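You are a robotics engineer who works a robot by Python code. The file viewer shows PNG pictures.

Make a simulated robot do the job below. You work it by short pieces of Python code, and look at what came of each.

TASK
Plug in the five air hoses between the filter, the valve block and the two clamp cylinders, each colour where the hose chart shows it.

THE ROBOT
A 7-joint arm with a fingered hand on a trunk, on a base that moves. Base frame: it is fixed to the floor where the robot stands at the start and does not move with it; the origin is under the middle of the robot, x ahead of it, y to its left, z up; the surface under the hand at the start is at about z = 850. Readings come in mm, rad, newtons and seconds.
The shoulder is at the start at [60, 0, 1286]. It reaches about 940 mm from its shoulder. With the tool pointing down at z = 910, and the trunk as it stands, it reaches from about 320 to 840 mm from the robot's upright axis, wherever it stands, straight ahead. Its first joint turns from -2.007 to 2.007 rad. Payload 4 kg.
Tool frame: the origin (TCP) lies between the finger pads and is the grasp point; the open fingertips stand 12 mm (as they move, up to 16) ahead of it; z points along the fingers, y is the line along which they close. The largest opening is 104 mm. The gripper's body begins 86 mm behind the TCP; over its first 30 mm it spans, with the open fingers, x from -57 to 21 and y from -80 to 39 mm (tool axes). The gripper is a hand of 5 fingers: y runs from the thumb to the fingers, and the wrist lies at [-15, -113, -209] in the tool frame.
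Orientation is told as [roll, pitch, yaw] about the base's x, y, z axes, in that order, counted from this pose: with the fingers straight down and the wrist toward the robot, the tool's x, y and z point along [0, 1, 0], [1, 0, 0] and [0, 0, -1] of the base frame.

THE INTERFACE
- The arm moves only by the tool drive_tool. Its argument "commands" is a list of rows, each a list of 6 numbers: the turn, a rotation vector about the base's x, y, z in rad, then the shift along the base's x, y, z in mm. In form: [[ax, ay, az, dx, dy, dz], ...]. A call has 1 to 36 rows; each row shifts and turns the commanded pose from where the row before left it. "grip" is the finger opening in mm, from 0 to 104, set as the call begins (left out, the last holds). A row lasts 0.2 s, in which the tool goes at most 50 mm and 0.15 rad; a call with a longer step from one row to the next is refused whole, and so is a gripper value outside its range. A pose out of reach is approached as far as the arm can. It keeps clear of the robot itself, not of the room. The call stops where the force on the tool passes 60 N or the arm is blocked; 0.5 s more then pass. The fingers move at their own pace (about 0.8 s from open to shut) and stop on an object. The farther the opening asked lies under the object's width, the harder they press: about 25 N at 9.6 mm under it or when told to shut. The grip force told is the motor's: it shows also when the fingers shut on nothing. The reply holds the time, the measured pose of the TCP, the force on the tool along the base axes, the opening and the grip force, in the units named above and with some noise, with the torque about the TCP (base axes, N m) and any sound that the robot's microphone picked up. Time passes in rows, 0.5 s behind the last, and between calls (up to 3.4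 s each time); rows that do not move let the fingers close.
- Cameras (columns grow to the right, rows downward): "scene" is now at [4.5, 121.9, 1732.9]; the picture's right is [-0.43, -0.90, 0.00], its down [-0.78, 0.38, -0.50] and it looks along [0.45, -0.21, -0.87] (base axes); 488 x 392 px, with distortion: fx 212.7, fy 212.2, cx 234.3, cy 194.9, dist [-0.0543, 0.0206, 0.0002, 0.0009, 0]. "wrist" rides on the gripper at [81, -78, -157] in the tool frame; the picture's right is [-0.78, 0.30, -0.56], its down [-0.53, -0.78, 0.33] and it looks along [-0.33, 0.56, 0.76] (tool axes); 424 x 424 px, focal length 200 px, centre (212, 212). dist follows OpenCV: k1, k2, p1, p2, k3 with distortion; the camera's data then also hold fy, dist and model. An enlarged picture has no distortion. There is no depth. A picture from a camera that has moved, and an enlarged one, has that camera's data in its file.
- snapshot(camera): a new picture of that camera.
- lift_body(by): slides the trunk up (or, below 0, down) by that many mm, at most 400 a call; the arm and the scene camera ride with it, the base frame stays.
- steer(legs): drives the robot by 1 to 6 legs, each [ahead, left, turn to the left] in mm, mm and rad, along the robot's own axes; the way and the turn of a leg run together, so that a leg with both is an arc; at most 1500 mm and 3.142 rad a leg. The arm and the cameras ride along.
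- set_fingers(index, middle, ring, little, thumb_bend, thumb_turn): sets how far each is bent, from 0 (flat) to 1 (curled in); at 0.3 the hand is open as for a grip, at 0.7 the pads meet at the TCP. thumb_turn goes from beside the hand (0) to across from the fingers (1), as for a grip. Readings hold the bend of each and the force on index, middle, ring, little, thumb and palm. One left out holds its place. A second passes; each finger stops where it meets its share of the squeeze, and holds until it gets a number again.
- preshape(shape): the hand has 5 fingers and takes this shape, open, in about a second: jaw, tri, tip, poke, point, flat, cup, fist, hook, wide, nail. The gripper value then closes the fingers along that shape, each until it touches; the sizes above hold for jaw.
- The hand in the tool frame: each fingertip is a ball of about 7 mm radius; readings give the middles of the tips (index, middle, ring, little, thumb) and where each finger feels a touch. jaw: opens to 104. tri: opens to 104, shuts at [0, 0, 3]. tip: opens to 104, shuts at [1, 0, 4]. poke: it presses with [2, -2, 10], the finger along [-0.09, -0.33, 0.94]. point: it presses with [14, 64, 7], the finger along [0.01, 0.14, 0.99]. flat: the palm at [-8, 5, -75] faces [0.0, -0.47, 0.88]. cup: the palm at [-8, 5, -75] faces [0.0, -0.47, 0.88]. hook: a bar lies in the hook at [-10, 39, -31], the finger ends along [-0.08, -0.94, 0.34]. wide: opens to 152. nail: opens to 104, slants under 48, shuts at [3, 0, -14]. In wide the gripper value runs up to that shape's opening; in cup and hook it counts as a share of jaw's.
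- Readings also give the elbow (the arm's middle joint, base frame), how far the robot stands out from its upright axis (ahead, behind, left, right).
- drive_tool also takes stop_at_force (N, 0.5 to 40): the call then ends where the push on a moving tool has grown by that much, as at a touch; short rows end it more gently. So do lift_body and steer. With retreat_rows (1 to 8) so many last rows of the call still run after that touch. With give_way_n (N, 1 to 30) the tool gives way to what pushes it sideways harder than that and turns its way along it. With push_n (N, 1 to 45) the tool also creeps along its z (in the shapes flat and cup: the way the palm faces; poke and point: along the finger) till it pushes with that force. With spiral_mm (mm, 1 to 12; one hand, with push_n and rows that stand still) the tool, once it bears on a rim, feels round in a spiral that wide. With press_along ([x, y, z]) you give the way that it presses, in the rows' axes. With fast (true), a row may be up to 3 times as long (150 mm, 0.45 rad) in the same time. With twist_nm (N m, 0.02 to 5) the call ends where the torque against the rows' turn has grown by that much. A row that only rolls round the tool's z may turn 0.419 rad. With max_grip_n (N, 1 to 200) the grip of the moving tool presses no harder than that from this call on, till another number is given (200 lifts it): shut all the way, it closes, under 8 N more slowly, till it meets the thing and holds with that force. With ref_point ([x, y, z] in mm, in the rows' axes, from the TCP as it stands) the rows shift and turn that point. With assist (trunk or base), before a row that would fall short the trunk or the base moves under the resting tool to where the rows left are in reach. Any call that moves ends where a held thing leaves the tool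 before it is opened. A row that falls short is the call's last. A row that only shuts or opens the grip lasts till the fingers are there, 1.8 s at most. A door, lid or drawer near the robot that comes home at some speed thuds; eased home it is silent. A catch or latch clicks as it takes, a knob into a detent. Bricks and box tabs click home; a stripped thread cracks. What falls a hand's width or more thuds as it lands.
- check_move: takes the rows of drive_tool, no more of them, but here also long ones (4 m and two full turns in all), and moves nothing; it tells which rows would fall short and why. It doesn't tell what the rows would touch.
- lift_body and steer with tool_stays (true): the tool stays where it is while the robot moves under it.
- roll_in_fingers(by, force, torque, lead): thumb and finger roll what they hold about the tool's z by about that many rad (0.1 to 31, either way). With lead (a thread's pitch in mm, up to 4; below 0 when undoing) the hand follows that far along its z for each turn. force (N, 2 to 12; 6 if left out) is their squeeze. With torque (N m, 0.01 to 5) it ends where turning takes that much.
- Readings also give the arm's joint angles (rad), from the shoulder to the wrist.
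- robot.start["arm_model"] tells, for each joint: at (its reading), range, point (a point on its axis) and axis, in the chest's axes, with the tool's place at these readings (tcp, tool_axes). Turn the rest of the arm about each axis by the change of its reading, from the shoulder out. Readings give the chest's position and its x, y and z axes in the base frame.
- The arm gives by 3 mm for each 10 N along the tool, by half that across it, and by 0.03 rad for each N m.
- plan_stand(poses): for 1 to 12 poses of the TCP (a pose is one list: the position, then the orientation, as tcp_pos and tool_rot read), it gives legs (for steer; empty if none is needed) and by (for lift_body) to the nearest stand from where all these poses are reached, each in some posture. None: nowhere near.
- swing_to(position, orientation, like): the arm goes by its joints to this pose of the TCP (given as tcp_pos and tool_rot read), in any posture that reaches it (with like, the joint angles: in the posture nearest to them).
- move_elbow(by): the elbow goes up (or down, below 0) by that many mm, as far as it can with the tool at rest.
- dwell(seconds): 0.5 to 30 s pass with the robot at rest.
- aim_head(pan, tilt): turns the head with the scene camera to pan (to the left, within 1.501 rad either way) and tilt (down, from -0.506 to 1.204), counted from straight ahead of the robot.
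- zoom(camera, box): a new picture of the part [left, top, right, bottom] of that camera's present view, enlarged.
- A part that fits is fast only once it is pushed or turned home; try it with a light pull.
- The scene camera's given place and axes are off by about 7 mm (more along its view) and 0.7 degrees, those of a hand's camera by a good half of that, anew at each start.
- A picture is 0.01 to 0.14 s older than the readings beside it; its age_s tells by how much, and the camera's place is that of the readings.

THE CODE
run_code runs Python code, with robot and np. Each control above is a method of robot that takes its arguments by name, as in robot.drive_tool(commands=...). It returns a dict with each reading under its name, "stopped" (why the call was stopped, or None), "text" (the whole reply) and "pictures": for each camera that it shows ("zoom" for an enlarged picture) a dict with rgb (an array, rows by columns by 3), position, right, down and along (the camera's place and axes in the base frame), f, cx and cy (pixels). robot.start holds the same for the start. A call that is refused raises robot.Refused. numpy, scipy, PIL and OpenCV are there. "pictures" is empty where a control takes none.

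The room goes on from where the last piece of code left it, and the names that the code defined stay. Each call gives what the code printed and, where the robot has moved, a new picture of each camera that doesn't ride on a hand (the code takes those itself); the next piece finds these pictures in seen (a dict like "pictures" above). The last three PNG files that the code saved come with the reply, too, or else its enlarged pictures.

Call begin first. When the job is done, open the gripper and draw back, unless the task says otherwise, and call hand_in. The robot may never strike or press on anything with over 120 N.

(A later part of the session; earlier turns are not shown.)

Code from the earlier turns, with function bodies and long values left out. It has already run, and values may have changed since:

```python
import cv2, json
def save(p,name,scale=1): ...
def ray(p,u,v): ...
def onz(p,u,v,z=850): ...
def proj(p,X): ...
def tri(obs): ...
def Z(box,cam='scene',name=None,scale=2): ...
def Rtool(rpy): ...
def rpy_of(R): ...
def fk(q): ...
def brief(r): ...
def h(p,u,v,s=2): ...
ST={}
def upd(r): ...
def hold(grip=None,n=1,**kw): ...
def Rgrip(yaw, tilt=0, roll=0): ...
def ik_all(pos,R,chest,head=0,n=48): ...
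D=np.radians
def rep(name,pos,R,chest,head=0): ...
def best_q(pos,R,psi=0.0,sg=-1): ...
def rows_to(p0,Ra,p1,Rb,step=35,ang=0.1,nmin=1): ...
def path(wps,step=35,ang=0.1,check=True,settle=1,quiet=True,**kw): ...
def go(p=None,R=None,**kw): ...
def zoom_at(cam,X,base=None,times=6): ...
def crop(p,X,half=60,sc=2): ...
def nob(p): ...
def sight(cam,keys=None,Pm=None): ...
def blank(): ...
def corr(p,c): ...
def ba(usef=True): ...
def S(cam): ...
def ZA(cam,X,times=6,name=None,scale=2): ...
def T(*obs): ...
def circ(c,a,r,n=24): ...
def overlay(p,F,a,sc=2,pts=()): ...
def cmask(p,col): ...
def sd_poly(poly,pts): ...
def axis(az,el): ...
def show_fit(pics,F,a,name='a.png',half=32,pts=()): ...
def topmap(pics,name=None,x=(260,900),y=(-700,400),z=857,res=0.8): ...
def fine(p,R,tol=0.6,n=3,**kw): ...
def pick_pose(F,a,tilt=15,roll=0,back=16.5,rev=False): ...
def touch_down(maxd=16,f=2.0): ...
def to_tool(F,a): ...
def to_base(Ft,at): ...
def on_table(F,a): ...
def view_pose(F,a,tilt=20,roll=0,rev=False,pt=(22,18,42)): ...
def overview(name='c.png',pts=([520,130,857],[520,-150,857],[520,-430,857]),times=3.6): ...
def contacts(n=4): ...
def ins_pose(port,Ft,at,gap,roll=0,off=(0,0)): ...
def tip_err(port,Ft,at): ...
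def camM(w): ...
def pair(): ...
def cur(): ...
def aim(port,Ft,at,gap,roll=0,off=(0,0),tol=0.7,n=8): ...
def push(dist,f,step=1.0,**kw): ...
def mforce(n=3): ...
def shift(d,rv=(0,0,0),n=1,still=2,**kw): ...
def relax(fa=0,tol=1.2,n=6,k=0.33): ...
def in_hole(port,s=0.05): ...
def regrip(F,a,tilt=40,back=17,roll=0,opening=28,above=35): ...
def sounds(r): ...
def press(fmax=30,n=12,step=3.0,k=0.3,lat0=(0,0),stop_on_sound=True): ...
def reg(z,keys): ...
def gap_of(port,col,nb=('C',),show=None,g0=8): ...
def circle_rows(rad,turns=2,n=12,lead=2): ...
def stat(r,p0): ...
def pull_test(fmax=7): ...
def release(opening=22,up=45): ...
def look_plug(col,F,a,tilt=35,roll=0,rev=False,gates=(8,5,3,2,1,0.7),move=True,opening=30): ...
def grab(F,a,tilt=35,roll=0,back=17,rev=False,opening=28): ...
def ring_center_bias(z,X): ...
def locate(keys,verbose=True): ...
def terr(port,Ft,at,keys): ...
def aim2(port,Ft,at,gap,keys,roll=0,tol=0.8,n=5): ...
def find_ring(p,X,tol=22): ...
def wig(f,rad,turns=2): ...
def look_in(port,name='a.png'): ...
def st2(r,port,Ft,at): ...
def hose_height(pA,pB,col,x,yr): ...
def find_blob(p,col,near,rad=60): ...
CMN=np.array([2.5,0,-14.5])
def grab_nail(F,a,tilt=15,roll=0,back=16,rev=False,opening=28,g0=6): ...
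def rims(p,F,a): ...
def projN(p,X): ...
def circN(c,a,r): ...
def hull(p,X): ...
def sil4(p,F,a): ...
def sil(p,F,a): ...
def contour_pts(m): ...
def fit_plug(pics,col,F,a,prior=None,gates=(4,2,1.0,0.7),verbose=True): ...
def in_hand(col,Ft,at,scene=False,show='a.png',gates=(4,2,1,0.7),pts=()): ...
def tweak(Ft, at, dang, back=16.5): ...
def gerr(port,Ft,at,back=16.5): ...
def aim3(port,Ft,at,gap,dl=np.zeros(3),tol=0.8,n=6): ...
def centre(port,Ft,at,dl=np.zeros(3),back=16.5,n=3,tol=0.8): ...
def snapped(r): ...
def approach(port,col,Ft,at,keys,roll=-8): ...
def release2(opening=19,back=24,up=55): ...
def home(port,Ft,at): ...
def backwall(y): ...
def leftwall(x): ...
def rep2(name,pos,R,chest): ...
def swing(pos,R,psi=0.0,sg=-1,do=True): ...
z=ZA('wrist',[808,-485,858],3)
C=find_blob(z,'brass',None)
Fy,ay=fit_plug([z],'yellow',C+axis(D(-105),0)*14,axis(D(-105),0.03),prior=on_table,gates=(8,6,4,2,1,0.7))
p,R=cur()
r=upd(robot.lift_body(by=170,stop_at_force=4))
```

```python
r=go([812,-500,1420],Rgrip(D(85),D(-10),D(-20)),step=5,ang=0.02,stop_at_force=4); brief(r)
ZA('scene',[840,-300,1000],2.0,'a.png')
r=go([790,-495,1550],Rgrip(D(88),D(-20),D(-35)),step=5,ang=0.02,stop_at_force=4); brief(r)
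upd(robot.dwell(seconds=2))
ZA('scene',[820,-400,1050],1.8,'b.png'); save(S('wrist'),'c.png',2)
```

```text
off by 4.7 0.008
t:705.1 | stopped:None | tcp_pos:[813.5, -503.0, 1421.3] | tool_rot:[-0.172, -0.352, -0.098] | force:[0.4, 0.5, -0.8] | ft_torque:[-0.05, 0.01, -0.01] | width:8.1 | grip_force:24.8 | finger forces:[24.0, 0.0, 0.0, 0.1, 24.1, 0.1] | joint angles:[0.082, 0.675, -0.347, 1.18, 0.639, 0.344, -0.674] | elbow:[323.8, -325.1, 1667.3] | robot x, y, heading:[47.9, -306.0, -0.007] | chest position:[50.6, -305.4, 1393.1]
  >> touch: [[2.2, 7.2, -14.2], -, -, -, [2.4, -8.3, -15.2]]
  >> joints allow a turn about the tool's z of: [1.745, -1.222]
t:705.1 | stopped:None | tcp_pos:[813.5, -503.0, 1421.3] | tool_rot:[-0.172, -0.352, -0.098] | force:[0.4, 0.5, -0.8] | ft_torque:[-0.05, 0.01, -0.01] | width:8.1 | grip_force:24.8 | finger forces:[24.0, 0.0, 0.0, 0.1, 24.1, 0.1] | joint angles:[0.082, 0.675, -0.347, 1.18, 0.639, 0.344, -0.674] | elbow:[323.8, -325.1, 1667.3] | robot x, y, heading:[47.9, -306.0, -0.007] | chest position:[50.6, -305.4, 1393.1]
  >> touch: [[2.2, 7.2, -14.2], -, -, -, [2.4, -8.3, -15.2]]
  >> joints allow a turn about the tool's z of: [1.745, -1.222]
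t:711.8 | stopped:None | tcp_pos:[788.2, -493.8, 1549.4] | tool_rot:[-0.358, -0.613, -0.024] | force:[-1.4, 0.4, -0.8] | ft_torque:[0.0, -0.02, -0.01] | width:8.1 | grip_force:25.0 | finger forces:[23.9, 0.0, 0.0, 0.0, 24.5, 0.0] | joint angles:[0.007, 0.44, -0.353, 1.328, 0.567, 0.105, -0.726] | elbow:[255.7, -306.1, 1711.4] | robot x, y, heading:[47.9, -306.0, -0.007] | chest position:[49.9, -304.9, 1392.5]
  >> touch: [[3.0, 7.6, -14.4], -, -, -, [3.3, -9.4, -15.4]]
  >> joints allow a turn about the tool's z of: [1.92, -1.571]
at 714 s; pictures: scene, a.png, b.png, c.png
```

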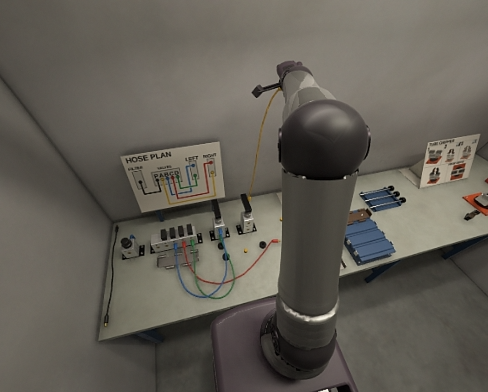

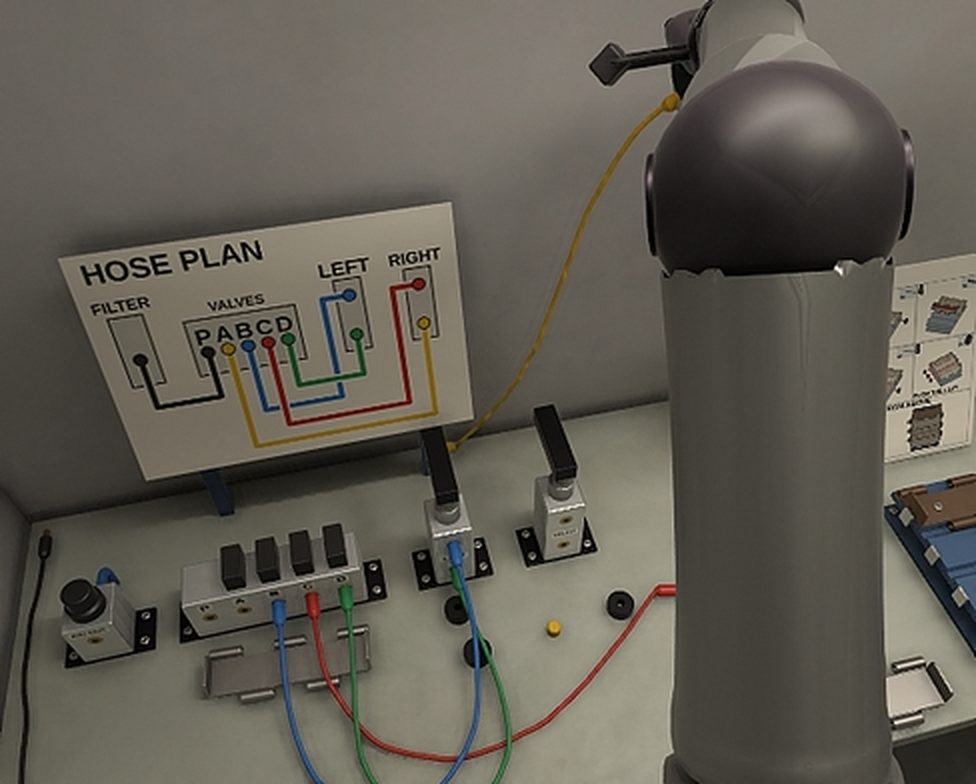

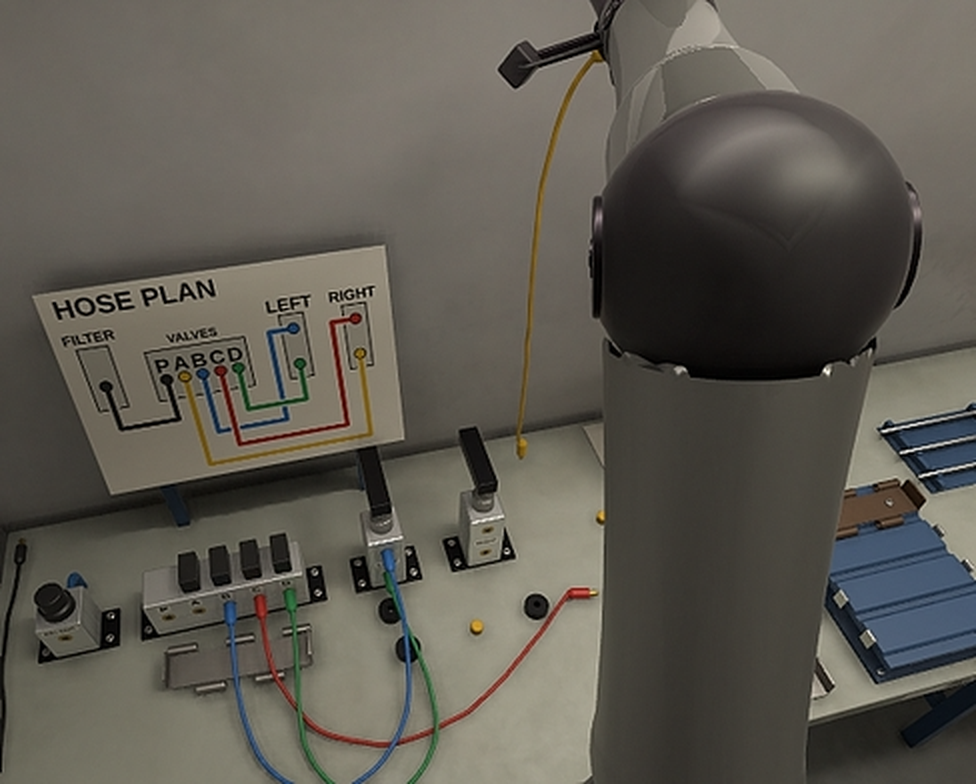

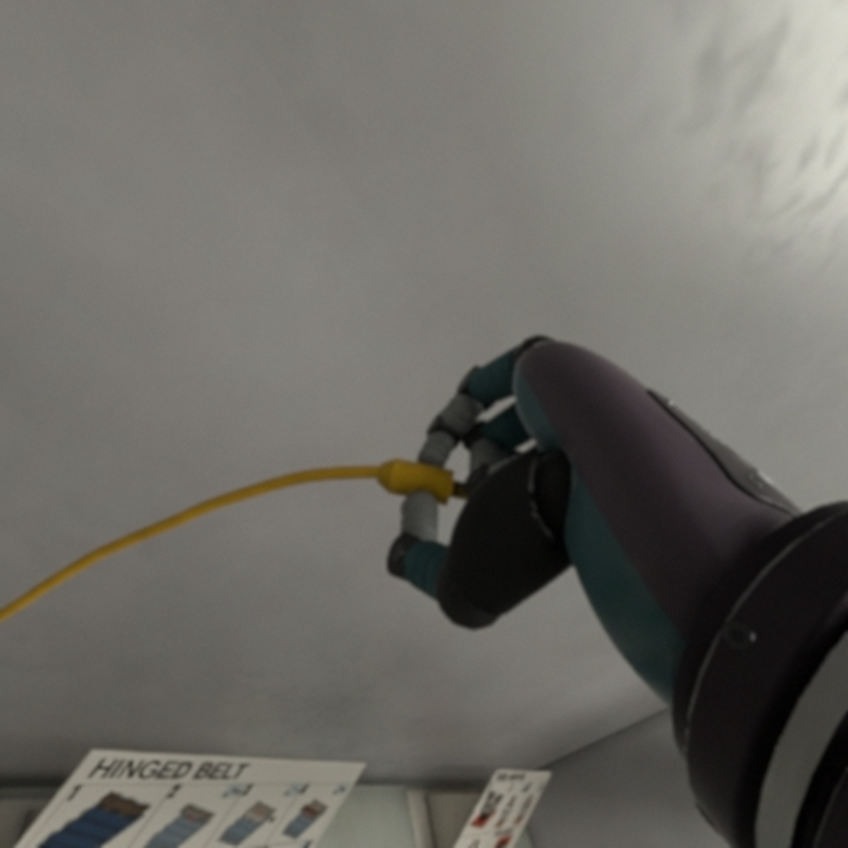

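```python
def onx(p,u,v,x):
    o,d=ray(p,u,v); return o+d*(x-o[0])/d[0]
def low_tip(x):
    z=ZA('scene',cur()[0]*[1,1,0]+[0,40,980],2.5); m=cmask(z,'brass'); n,lab,st,_=cv2.connectedComponentsWithStats(cv2.dilate(m,np.ones((3,3),np.uint8)))
    i=1+np.argmax(st[1:,3]); ys,xs=np.nonzero(lab==i); k=np.argmax(ys); save(z,'b.png',2); return onx(z,xs[k],ys[k],x)
print(low_tip(800))
r=go([760,-520,1610],Rgrip(D(90),D(-20),D(-30)),step=10,ang=0.03); upd(robot.dwell(seconds=1.5)); print(low_tip(772))
r=go([470,-500,1620],Rgrip(D(90),D(-20),D(-5)),step=12,ang=0.03,settle=4); brief(r); upd(robot.dwell(seconds=2))
ZA('scene',[470,-450,1100],1.5,'a.png')
```

```text
[ 800.   -452.02  894.18]
[ 772.   -489.05  943.54]
t:728.9 | stopped:None | tcp_pos:[469.0, -499.9, 1620.0] | tool_rot:[-0.342, -0.092, 0.001] | force:[0.1, -0.2, -0.1] | ft_torque:[-0.03, -0.05, 0.0] | width:8.3 | grip_force:25.1 | finger forces:[21.9, 0.1, 0.1, 0.1, 22.0, 0.0] | joint angles:[-0.171, -0.26, -0.522, 1.571, -0.138, 0.99, -0.473] | elbow:[18.9, -319.3, 1731.1] | robot x, y, heading:[47.9, -306.0, -0.007] | chest position:[48.6, -304.6, 1395.2]
  >> mean force: [-0.09, 0.2, -0.83]
  >> touch: [[3.7, 6.6, -13.2], -, -, -, [4.9, -8.3, -13.7]]
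  >> joints allow a turn about the tool's z of: [2.443, -1.396]
at 731 s; pictures: scene, b.png, a.png
```

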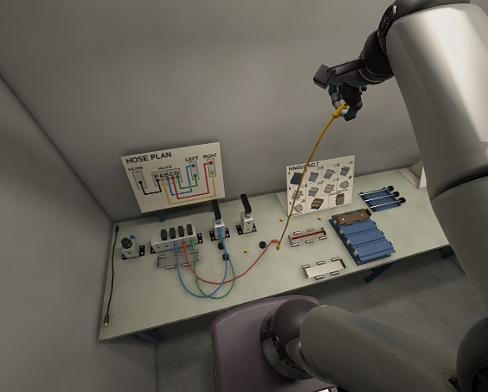

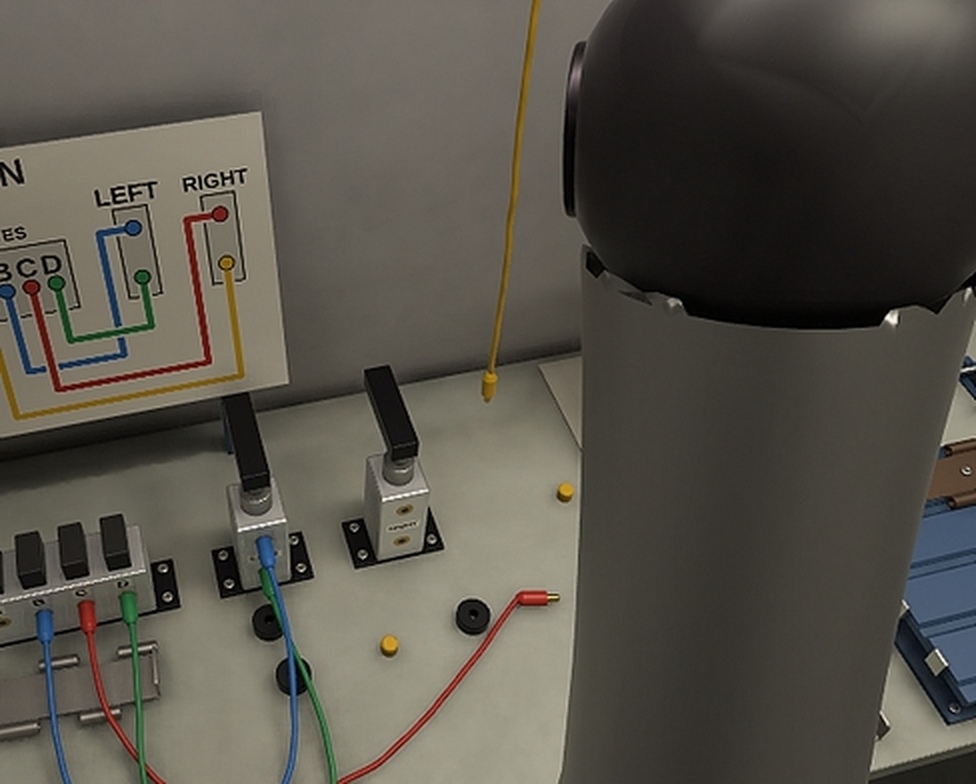

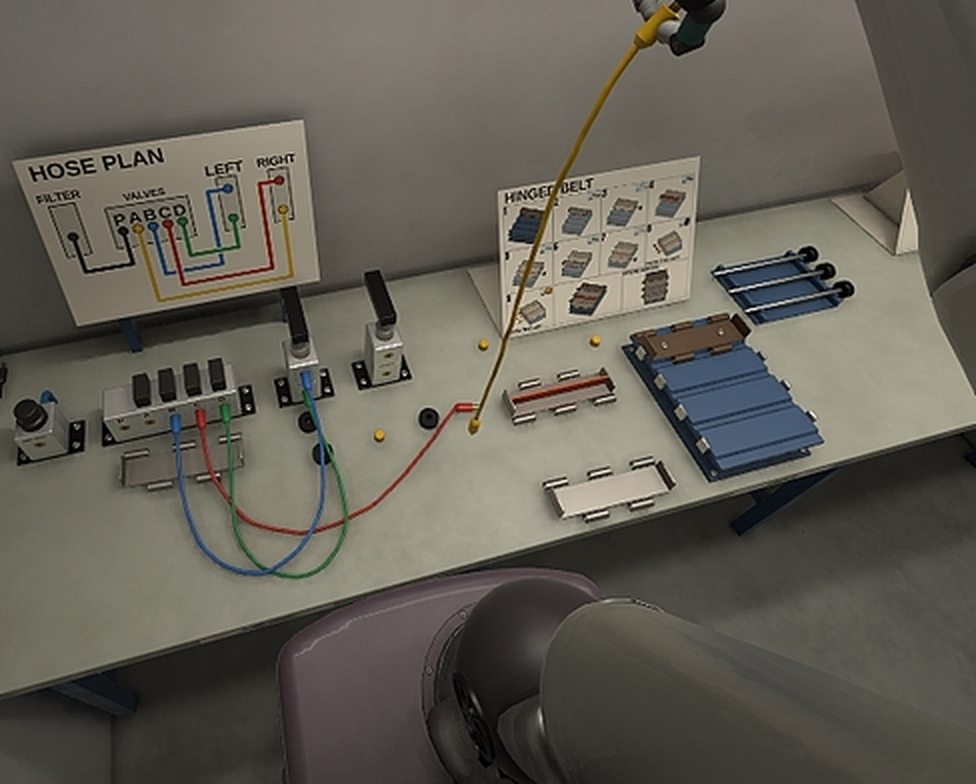

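```python
r=upd(robot.steer(legs=[[-20,230,0]])); brief(r)
upd(robot.aim_head(pan=-0.05,tilt=0.9))
p,R=cur()
wp=[([470,0,1620],Rgrip(D(90),D(-20),D(-5))),([475,190,1600],Rgrip(D(90),D(-20),D(-5)))]
rows=rows_to(p,R,*wp[0],60,0.2)+rows_to(np.array(wp[0][0],float),wp[0][1],*wp[1],60,0.2); print(robot.check_move(commands=rows)['text'][:600])
r=path(wp,step=14,settle=4); brief(r); upd(robot.dwell(seconds=3))
ZA('scene',[470,100,1000],1.6,'a.png')
```

```text
t:733.3 | stopped:None | tcp_pos:[451.4, -271.3, 1619.8] | tool_rot:[-0.344, -0.093, -0.002] | force:[0.2, -0.1, -0.4] | ft_torque:[-0.05, 0.0, 0.0] | width:8.2 | grip_force:24.7 | finger forces:[21.8, 0.1, 0.1, 0.1, 21.8, 0.0] | joint angles:[-0.171, -0.258, -0.522, 1.573, -0.138, 0.986, -0.473] | elbow:[-1.5, -90.7, 1733.9] | robot x, y, heading:[30.8, -74.2, -0.013] | chest position:[28.6, -73.9, 1395.1]
  >> touch: [[4.5, 6.8, -12.8], -, -, -, [2.9, -7.5, -13.4]]
every row is in reach
fingertips at the last pose, as now bent (base frame): [[484.0, 197.0, 1613.0], [468.0, 202.0, 1659.0], [465.0, 189.0, 1671.0], [463.0, 179.0, 1680.0], [460.0, 198.0, 1613.0]]
t:743.6 | stopped:None | tcp_pos:[476.4, 191.0, 1602.5] | tool_rot:[-0.349, -0.092, -0.002] | force:[1.1, -0.6, 0.1] | ft_torque:[0.01, -0.03, 0.01] | width:8.5 | grip_force:24.9 | finger forces:[21.5, 0.3, 0.1, 0.1, 21.4, 0.0] | joint angles:[-0.482, 0.209, 0.546, 1.227, -0.895, 1.548, 0.831] | elbow:[152.5, -42.5, 1738.8] | robot x, y, heading:[30.8, -74.0, -0.013] | chest position:[29.6, -73.4, 1396.1]
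  >> mean force: [-0.17, 0.22, -0.18]
  >> touch: [[3.5, 7.4, -12.7], [-11.7, 1.1, -32.2], -, -, [5.1, -8.4, -14.1]]
  >> joints allow a turn about the tool's z of: [0.873, -1.92]
at 747 s; pictures: scene, a.png
```

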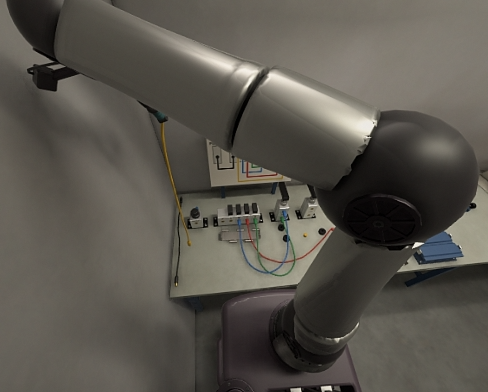

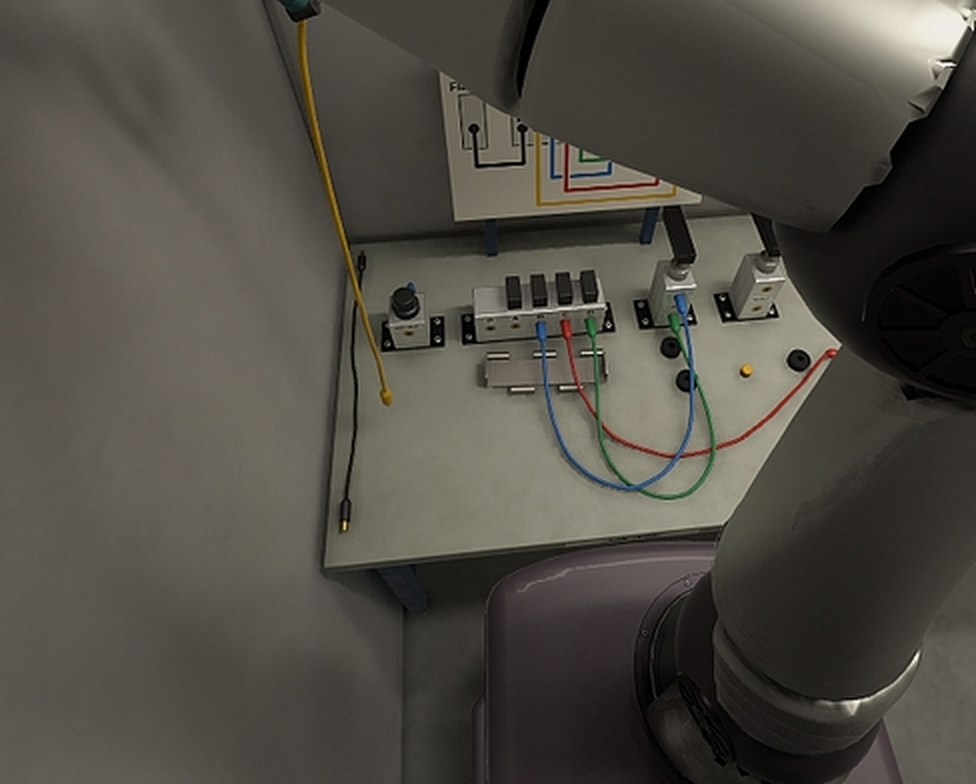

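```python
r=path([([475,160,1520],Rgrip(D(90),D(-15),D(-5))),([465,50,1420],Rgrip(D(88),D(-10),D(0))),([452,-50,1310],Rgrip(D(86),D(-5),D(0)))],step=12,ang=0.04,settle=2); brief(r)
r=upd(robot.lift_body(by=-160,tool_stays=True)); brief(r)
ZA('scene',[470,50,900],1.8,'a.png')
```

```text
off by 4.6 0.006
t:757.8 | stopped:None | tcp_pos:[448.3, -50.9, 1309.3] | tool_rot:[-0.091, 0.0, -0.075] | force:[-0.2, -0.1, -0.8] | ft_torque:[-0.01, 0.02, 0.03] | width:8.6 | grip_force:17.6 | finger forces:[16.7, 0.4, 0.0, 0.0, 16.8, 0.0] | joint angles:[-0.038, -0.054, 0.12, 2.327, -0.691, 0.314, 0.798] | elbow:[68.9, -75.6, 1745.7] | robot x, y, heading:[30.8, -74.0, -0.013] | chest position:[30.7, -76.1, 1396.1]
  >> mean force: [0.3, 0.12, -0.37]
  >> touch: [[4.1, 7.0, -13.5], [-12.1, 1.9, -32.4], -, -, [4.5, -8.6, -14.4]]
  >> joints allow a turn about the tool's z of: [0.0, 0.0]
t:757.8 | stopped:None | tcp_pos:[448.3, -50.9, 1309.3] | tool_rot:[-0.091, 0.0, -0.075] | force:[-0.2, -0.1, -0.8] | ft_torque:[-0.01, 0.02, 0.03] | width:8.6 | grip_force:17.6 | finger forces:[16.7, 0.4, 0.0, 0.0, 16.8, 0.0] | joint angles:[-0.038, -0.054, 0.12, 2.327, -0.691, 0.314, 0.798] | elbow:[68.9, -75.6, 1745.7] | robot x, y, heading:[30.8, -74.0, -0.013] | chest position:[30.7, -76.1, 1396.1]
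  >> mean force: [0.3, 0.12, -0.37]
  >> touch: [[4.1, 7.0, -13.5], [-12.1, 1.9, -32.4], -, -, [4.5, -8.6, -14.4]]
  >> joints allow a turn about the tool's z of: [0.0, 0.0]
t:760.9 | stopped:None | tcp_pos:[448.1, -50.7, 1309.6] | tool_rot:[-0.091, 0.0, -0.076] | force:[-0.1, 0.2, -0.1] | ft_torque:[-0.04, -0.01, -0.01] | width:8.6 | grip_force:17.3 | finger forces:[16.6, 0.5, 0.0, 0.0, 16.7, 0.0] | joint angles:[-0.168, -0.283, -0.003, 2.005, -0.286, 0.817, 0.33] | elbow:[-7.3, -93.1, 1572.4] | robot x, y, heading:[30.8, -74.0, -0.013] | chest position:[30.6, -74.8, 1236.1]
  >> touch: [[3.8, 6.5, -13.8], [-12.4, 2.2, -32.1], -, -, [2.8, -8.7, -14.5]]
at 761 s; pictures: scene, a.png
```

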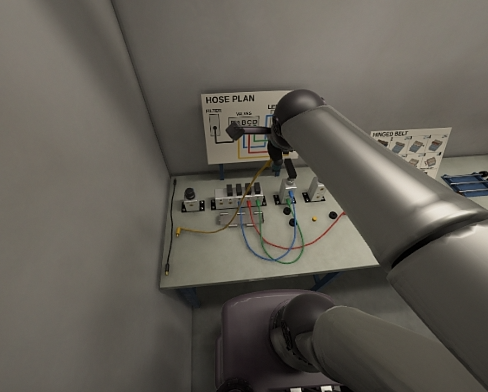

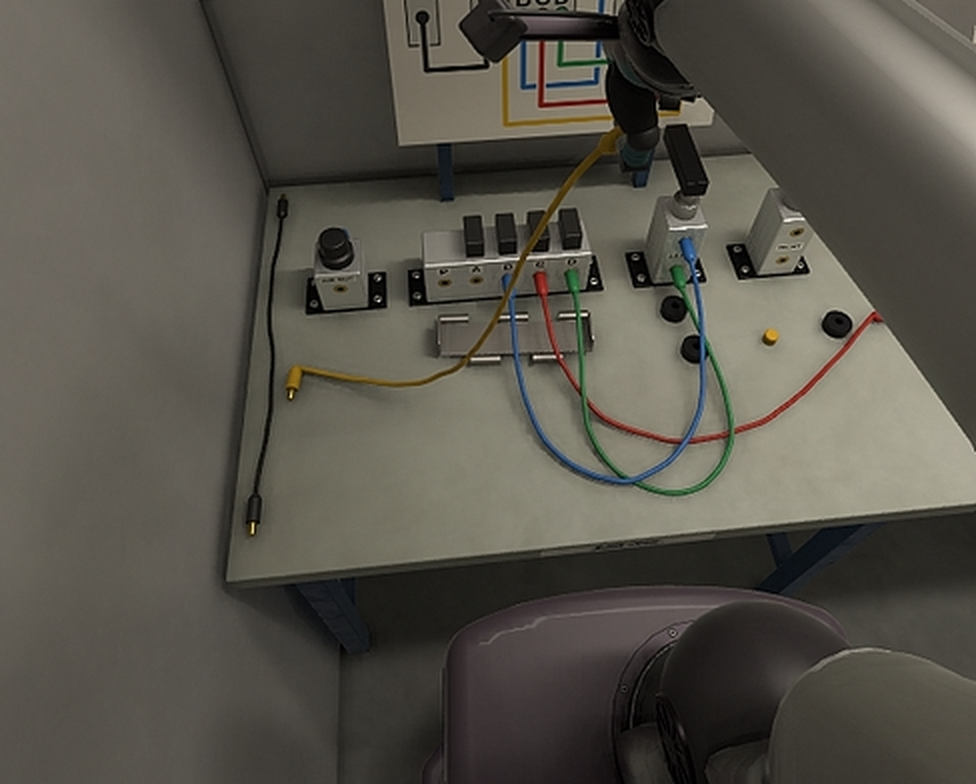

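```python
r=path([([430,-260,1140],Rgrip(D(86),D(5),0)),([405,-410,970],Rgrip(D(86),D(15),0))],step=12,ang=0.04,settle=2); brief(r)
ZA('scene',[470,0,860],1.8,'a.png'); save(S('wrist'),'b.png',2)
```

```text
t:771.8 | stopped:None | tcp_pos:[407.3, -411.1, 969.4] | tool_rot:[0.258, -0.007, -0.065] | force:[0.0, -0.2, 0.1] | ft_torque:[0.01, 0.02, 0.02] | width:8.3 | grip_force:11.0 | finger forces:[12.5, 0.0, 0.1, 0.0, 12.5, 0.1] | joint angles:[0.541, 1.023, -0.745, 1.761, 1.618, 1.229, -2.023] | elbow:[345.5, -232.5, 1419.5] | robot x, y, heading:[30.8, -74.0, -0.013] | chest position:[31.3, -76.5, 1235.1]
  >> mean force: [0.57, 0.09, -0.24]
  >> touch: [[4.3, 6.7, -13.3], -, -, -, [3.4, -9.4, -13.5]]
  >> joints allow a turn about the tool's z of: [4.189, -2.793]
at 772 s; pictures: scene, a.png, b.png
```

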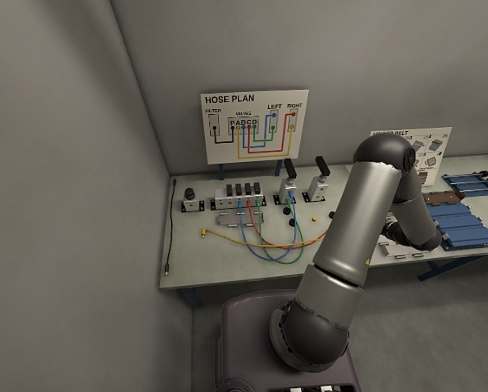

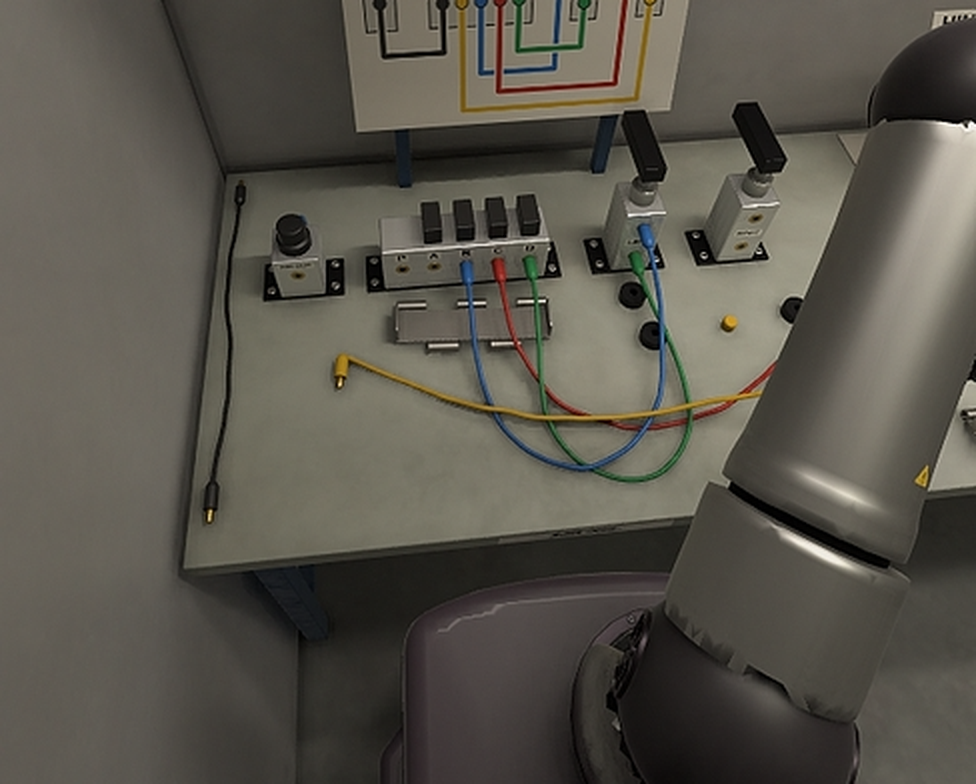

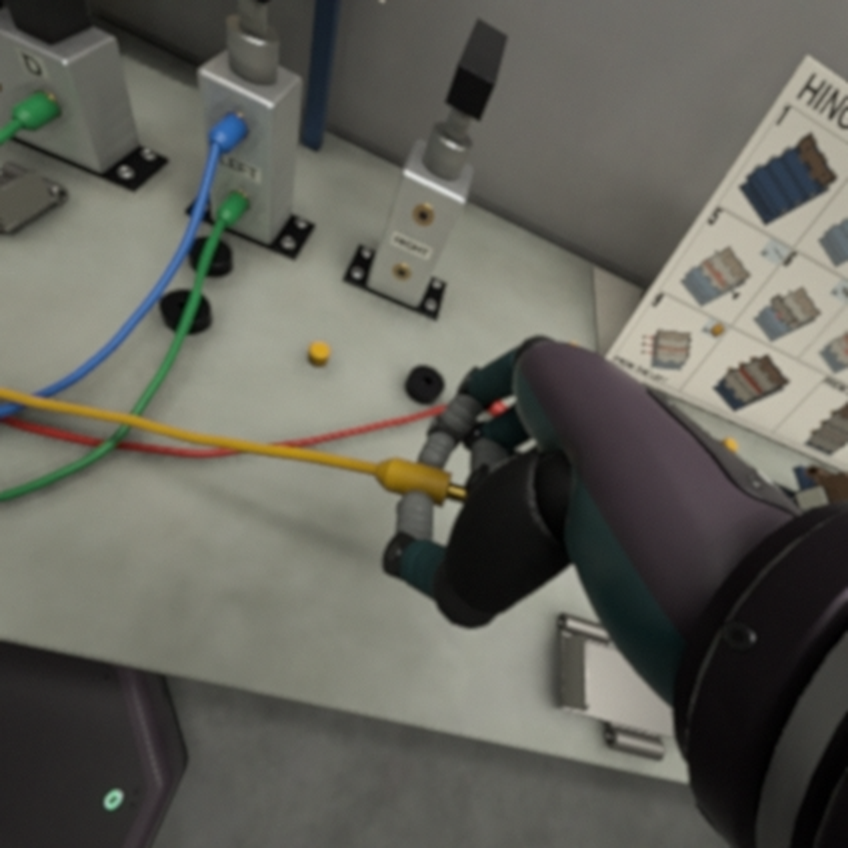

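```python
r=go([392,-432,875],Rgrip(D(86),D(18),0),step=10,settle=1)
r=upd(robot.drive_tool(commands=[[0,0,0,0,0,-2]]*18,stop_at_force=2.0)); print(r['tcp_pos'],r.get('touch'),bool(r['stopped']))
shift([0,0,1.5]); r=hold(30,4)
p,R=cur(); go(p+[0,0,30],R,step=6); go(p+[0,-30,110],R,step=15,settle=2)
save(S('wrist'),'a.png',2)
go([430,-300,1060],Rgrip(D(86),D(15)))
brief(ST|{'text':''})
for az in (177,90,2):
    rep2('az%d'%az,[490,180,860],Rgrip(D(az),D(25)),ST['chest position'])
```

```text
[392.5, -430.8, 846.0] [[2.9, 7.4, -13.7], None, None, None, [3.4, -9.5, -14.6]] True
t:786.8 | stopped:None | tcp_pos:[430.5, -300.9, 1060.1] | tool_rot:[0.264, -0.004, -0.074] | force:[-1.1, 0.0, -0.7] | ft_torque:[-0.05, 0.01, 0.0] | width:29.0 | grip_force:0.0 | finger forces:[0.2, 0.0, 0.1, 0.0, 0.0, 0.1] | joint angles:[0.215, 0.644, -0.829, 2.058, 1.506, 1.068, -1.855] | elbow:[294.5, -121.0, 1515.0] | robot x, y, heading:[30.8, -74.1, -0.013] | chest position:[30.1, -76.1, 1235.2]
  >> 
az177 
   psi -0.35 m 0.83 [-0.5   1.3  -0.34  1.33  1.27  1.18 -1.93] [ 386.   83. 1330.]
   psi -0.35 m 0.83 [-0.5   1.3  -0.34  1.33 -1.87 -1.18  1.21] [ 386.   83. 1330.]
   psi 0.00 m 1.02 [-0.28  1.26 -0.    1.33  0.95  0.99 -1.82] [ 411.   13. 1342.]
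   psi 0.00 m 0.67 [-0.28  1.26 -0.    1.33 -2.19 -0.99  1.32] [ 411.   13. 1342.]
   psi 0.35 m 1.17 [-0.06  1.3   0.34  1.33  0.55  0.84 -1.62] [ 426.  -60. 1330.]
   psi 0.35 m 0.27 [-0.06  1.3   0.34  1.33 -2.59 -0.84  1.52] [ 426.  -60. 1330.]
az90 
   psi -0.35 m 0.65 [-0.82  1.15 -0.33  2.   -0.16 -0.75  1.1 ] [ 309.  156. 1378.]
   psi 0.00 m 0.65 [-0.5   1.1  -0.    2.   -0.02 -0.72  0.66] [ 365.   72. 1393.]
   psi 0.35 m 0.65 [-0.18  1.15  0.33  2.    0.12 -0.74  0.22] [ 404.  -21. 1378.]
az2 
   psi -0.35 m 0.22 [-1.15  1.24 -0.34  1.52  2.64 -0.82 -0.06] [ 226.  225. 1349.]
   psi 0.00 m 0.03 [-0.9   1.2  -0.    1.52 -0.9   0.97 -2.97] [ 294.  178. 1362.]
   psi 0.00 m 0.62 [-0.9   1.2  -0.    1.52  2.24 -0.97  0.17] [ 294.  178. 1362.]
   psi 0.35 m 0.17 [-0.65  1.24  0.34  1.52 -1.22  1.18 -2.84] [ 355.  122. 1349.]
   psi 0.35 m 0.83 [-0.65  1.24  0.34  1.52  1.92 -1.18  0.3 ] [ 355.  122. 1349.]
at 787 s; pictures: scene, a.png
```

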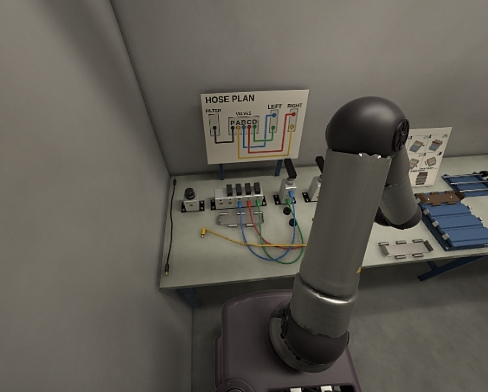

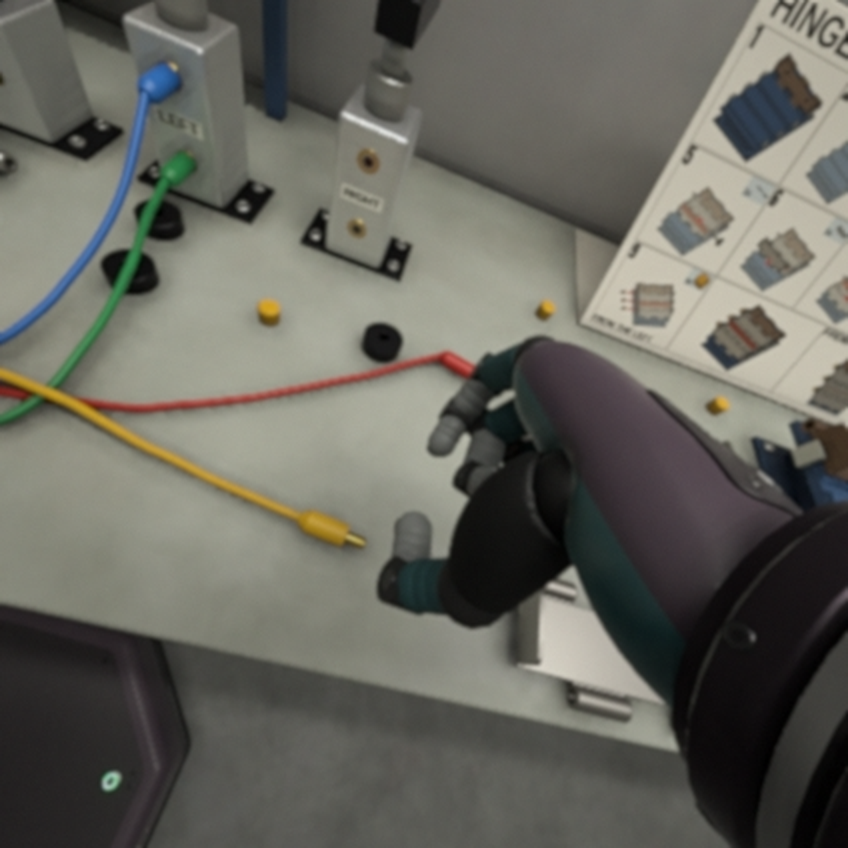

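```python
go([450,-100,1100],Rgrip(D(86),D(15)))
swing([480,110,1060],Rgrip(D(110),D(20)),0,-1)
r=go([500,160,960],Rgrip(D(175),D(20)),settle=3); brief(r)
z=ZA('wrist',[490,175,858],2.0); topmap([z],'b.png',x=(400,600),y=(60,280),res=0.3)
C=find_blob(z,'brass',None); print(C)
z=ZA('wrist',C,4)
Fy,ay=fit_plug([z],'yellow',C+axis(D(177),0)*14,axis(D(177),0.03),prior=on_table,gates=(8,6,4,2,1,0.7)); show_fit([z],Fy,ay,half=45)
```

```text
off by 5.3 0.003
t:789.1 | stopped:None | tcp_pos:[445.2, -99.2, 1102.8] | tool_rot:[0.263, -0.004, -0.072] | force:[-0.2, 0.0, 0.0] | ft_torque:[0.01, -0.01, 0.02] | width:29.0 | grip_force:0.0 | finger forces:[0.1, 0.0, 0.0, 0.1, 0.1, 0.0] | joint angles:[-0.374, 0.155, -0.742, 2.384, 1.527, 0.473, -1.548] | elbow:[141.5, -58.6, 1583.7] | robot x, y, heading:[30.8, -74.1, -0.013] | chest position:[31.5, -74.4, 1233.4]
  >> joints allow a turn about the tool's z of: [0.175, -3.84]
[-0.22  0.42  0.    2.19 -1.29 -0.38  1.37] [ 229.64  -45.69 1553.45] path [[445.0, -100.0, 1103.0], [423.0, -106.0, 1069.0], [444.0, -114.0, 1058.0], [490.0, -78.0, 1060.0], [514.0, 8.0, 1062.0], [480.0, 110.0, 1060.0]]
t:793.4 | stopped:None | tcp_pos:[480.7, 109.1, 1059.8] | tool_rot:[0.347, 0.003, 0.347] | force:[-0.2, 0.1, 0.6] | ft_torque:[0.03, 0.01, 0.02] | width:29.0 | grip_force:0.1 | finger forces:[0.0, 0.0, 0.0, 0.0, 0.0, 0.1] | joint angles:[-0.216, 0.419, 0.005, 2.192, -1.285, -0.372, 1.363] | elbow:[227.1, -49.2, 1552.9] | robot x, y, heading:[30.8, -74.0, -0.013] | chest position:[32.0, -73.9, 1233.5]
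t:796.4 | stopped:None | tcp_pos:[500.7, 157.2, 961.6] | tool_rot:[0.354, 0.001, 1.483] | force:[0.3, -0.7, -0.9] | ft_torque:[-0.03, -0.01, 0.0] | width:29.0 | grip_force:0.1 | finger forces:[0.0, 0.1, 0.1, 0.1, 0.0, 0.0] | joint angles:[-0.265, 0.969, -0.04, 1.527, -2.199, -1.004, 1.335] | elbow:[366.0, -4.7, 1430.5] | robot x, y, heading:[30.8, -74.0, -0.013] | chest position:[30.7, -73.8, 1234.4]
  >> mean force: [-0.15, -0.2, -0.16]
  >> joints allow a turn about the tool's z of: [1.571, -4.887]
[502.27 185.04 858.5 ]
fit F [493.6 185.1 859.5] az 177.2 el 2.9 n [264] rms [0.18]
at 796 s; pictures: scene, b.png, a.png
```

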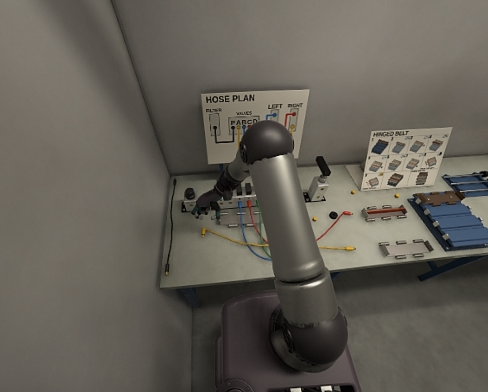

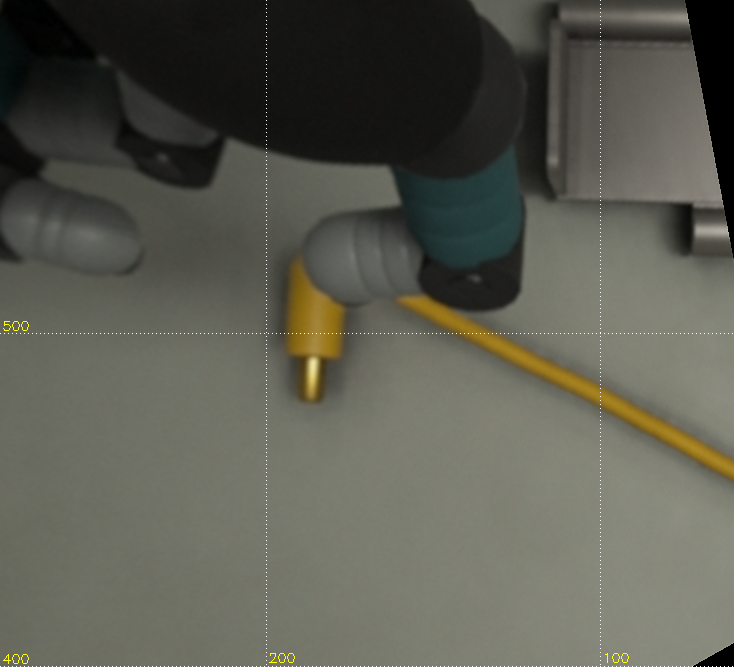

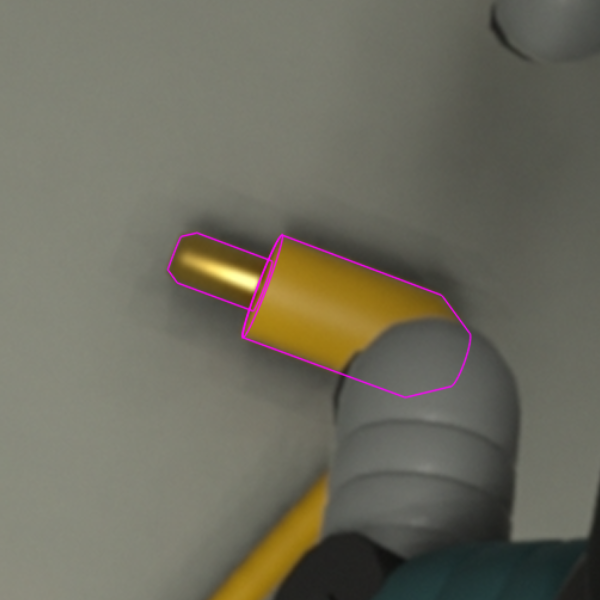

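```python
J=Fy-ay*32; J[2]=859
def arc_pose(azd,zc=860.5):
    R=Rgrip(D(azd),D(12),0); G=J+axis(D(azd),0)*40; G[2]=zc; return G-R@CMN,R
p,R=arc_pose(177)
go(p+[0,0,35],R,grip=19); fine(p+[0,0,12],R,tol=1.0)
r=upd(robot.drive_tool(commands=[[0,0,0,0,0,-1.5]]*11,stop_at_force=2.5)); zc=(cur()[0]+R@CMN)[2]; print(zc,r.get('touch'),bool(r['stopped']))
ZA('wrist',Fy,3,'a.png')
if zc<862.5:
    r=path([arc_pose(a_,zc+1.8) for a_ in np.linspace(177,85,13)],step=10,ang=0.08); print(r['force'])
    ZA('wrist',cur()[0],3,'b.png')
    p,R=cur(); go(p+[0,0,45],R,step=8)
    save(S('wrist'),'c.png',2)
```

```text
858.8393899889627 [None, [-11.4, 0.9, -24.2], None, None, None] True
[0.4, 0.6, -0.5]
at 810 s; pictures: scene, a.png, b.png, c.png
```

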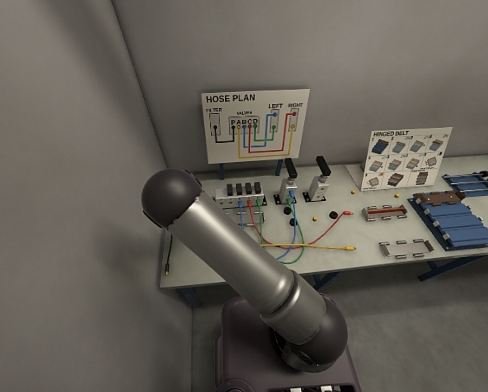

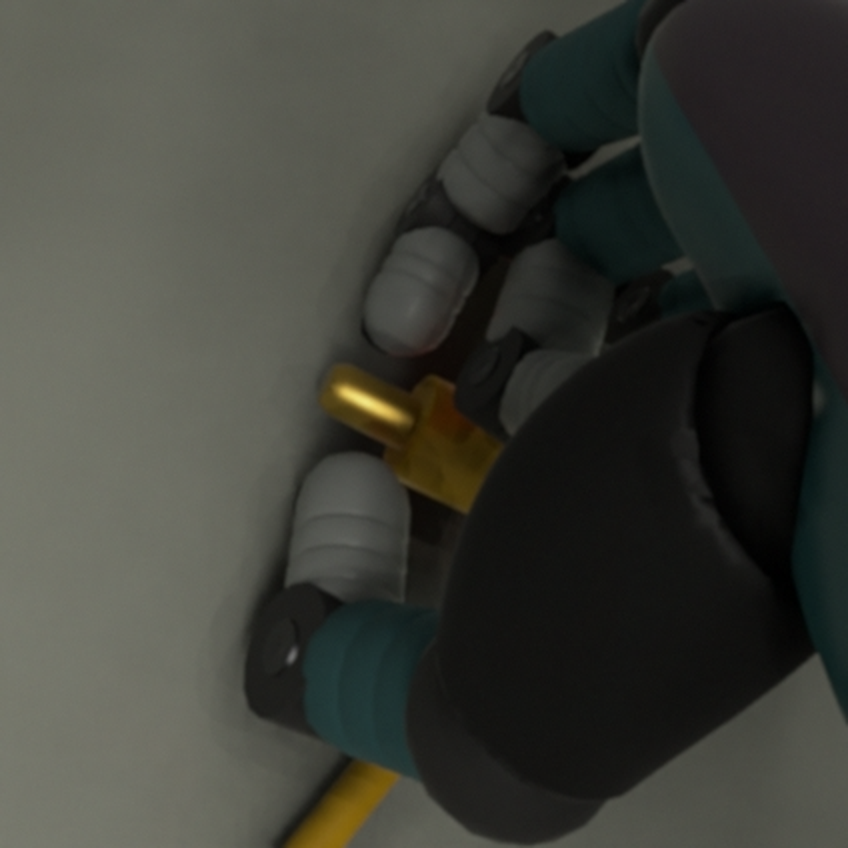

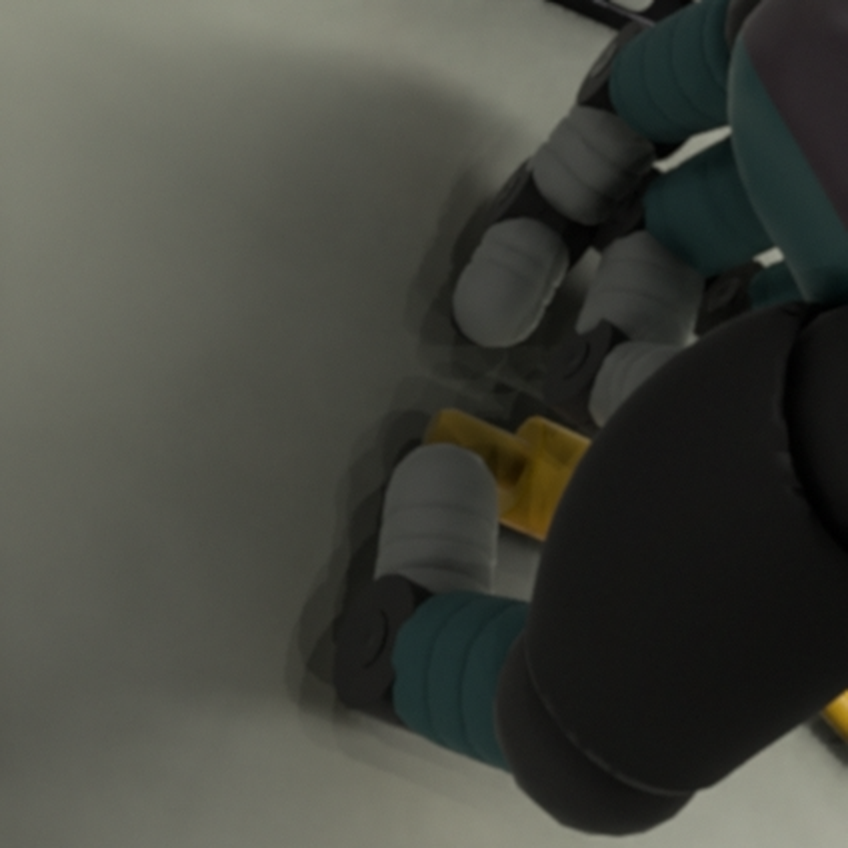

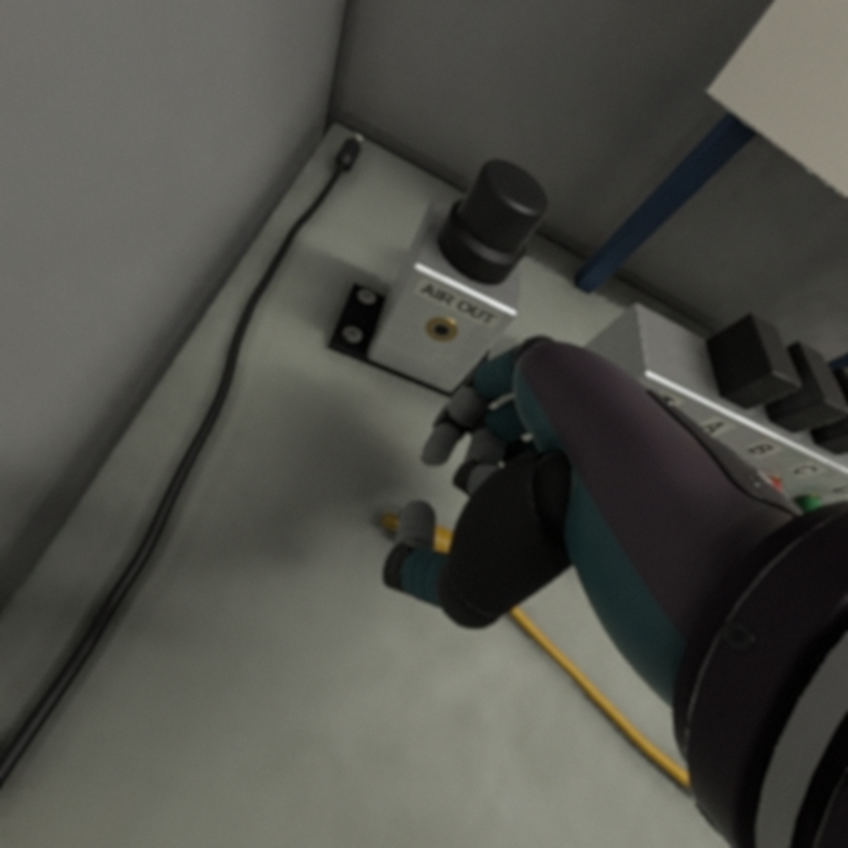

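```python
print(ST['elbow'],ST['joint angles'])
go([505,170,1010],Rgrip(D(88),D(20)),grip=28); print(ST['elbow'],ST['joint angles'])
swing([505,165,1010],Rgrip(D(88),D(25)),0.35,-1)
Fy,ay=look_plug('yellow',J+axis(D(92),0)*32,axis(D(92),0.03),tilt=25); print(ST['elbow'],ST['joint angles'])
```

```text
[269.8, 164.6, 1412.6] [-0.937, 1.033, -0.318, 1.812, 0.485, -0.265, 0.489]
off by 4.0 0.007
t:811.9 | stopped:None | tcp_pos:[503.4, 169.7, 1013.4] | tool_rot:[0.344, -0.005, -0.039] | force:[0.7, -1.2, -0.4] | ft_torque:[0.01, 0.01, 0.01] | width:29.1 | grip_force:0.1 | finger forces:[0.1, 0.0, 0.0, 0.1, 0.0, 0.0] | joint angles:[-0.599, 0.588, -0.094, 2.131, 0.161, -0.3, 0.517] | elbow:[250.5, 32.9, 1524.2] | robot x, y, heading:[30.8, -74.0, -0.011] | chest position:[30.5, -74.1, 1232.8]
  >> joints allow a turn about the tool's z of: [3.316, -6.283]
[250.5, 32.9, 1524.2] [-0.599, 0.588, -0.094, 2.131, 0.161, -0.3, 0.517]
[ 0.03  0.7   0.55  2.15  0.47 -0.45 -0.06] [ 315.29  -84.11 1500.41] path [[504.0, 170.0, 1015.0], [501.0, 168.0, 1006.0], [499.0, 168.0, 1000.0], [499.0, 167.0, 999.0], [501.0, 166.0, 1002.0], [505.0, 165.0, 1010.0]]
t:813.7 | stopped:None | tcp_pos:[505.6, 165.2, 1009.2] | tool_rot:[0.432, 0.003, -0.036] | force:[0.0, -0.3, 0.3] | ft_torque:[-0.02, -0.02, -0.02] | width:29.2 | grip_force:0.1 | finger forces:[0.0, 0.0, 0.0, 0.0, 0.0, 0.0] | joint angles:[0.016, 0.695, 0.541, 2.152, 0.476, -0.452, -0.059] | elbow:[311.1, -83.0, 1502.7] | robot x, y, heading:[30.8, -74.0, -0.013] | chest position:[30.6, -74.1, 1232.3]
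fit F [522.3 213.6 859.6] az 87.4 el 3.0 n [344] rms [0.22]
[398.8, -95.5, 1394.2] [0.056, 1.086, 0.522, 2.035, 0.185, -0.637, -0.042]
at 816 s; pictures: scene, a.png
```

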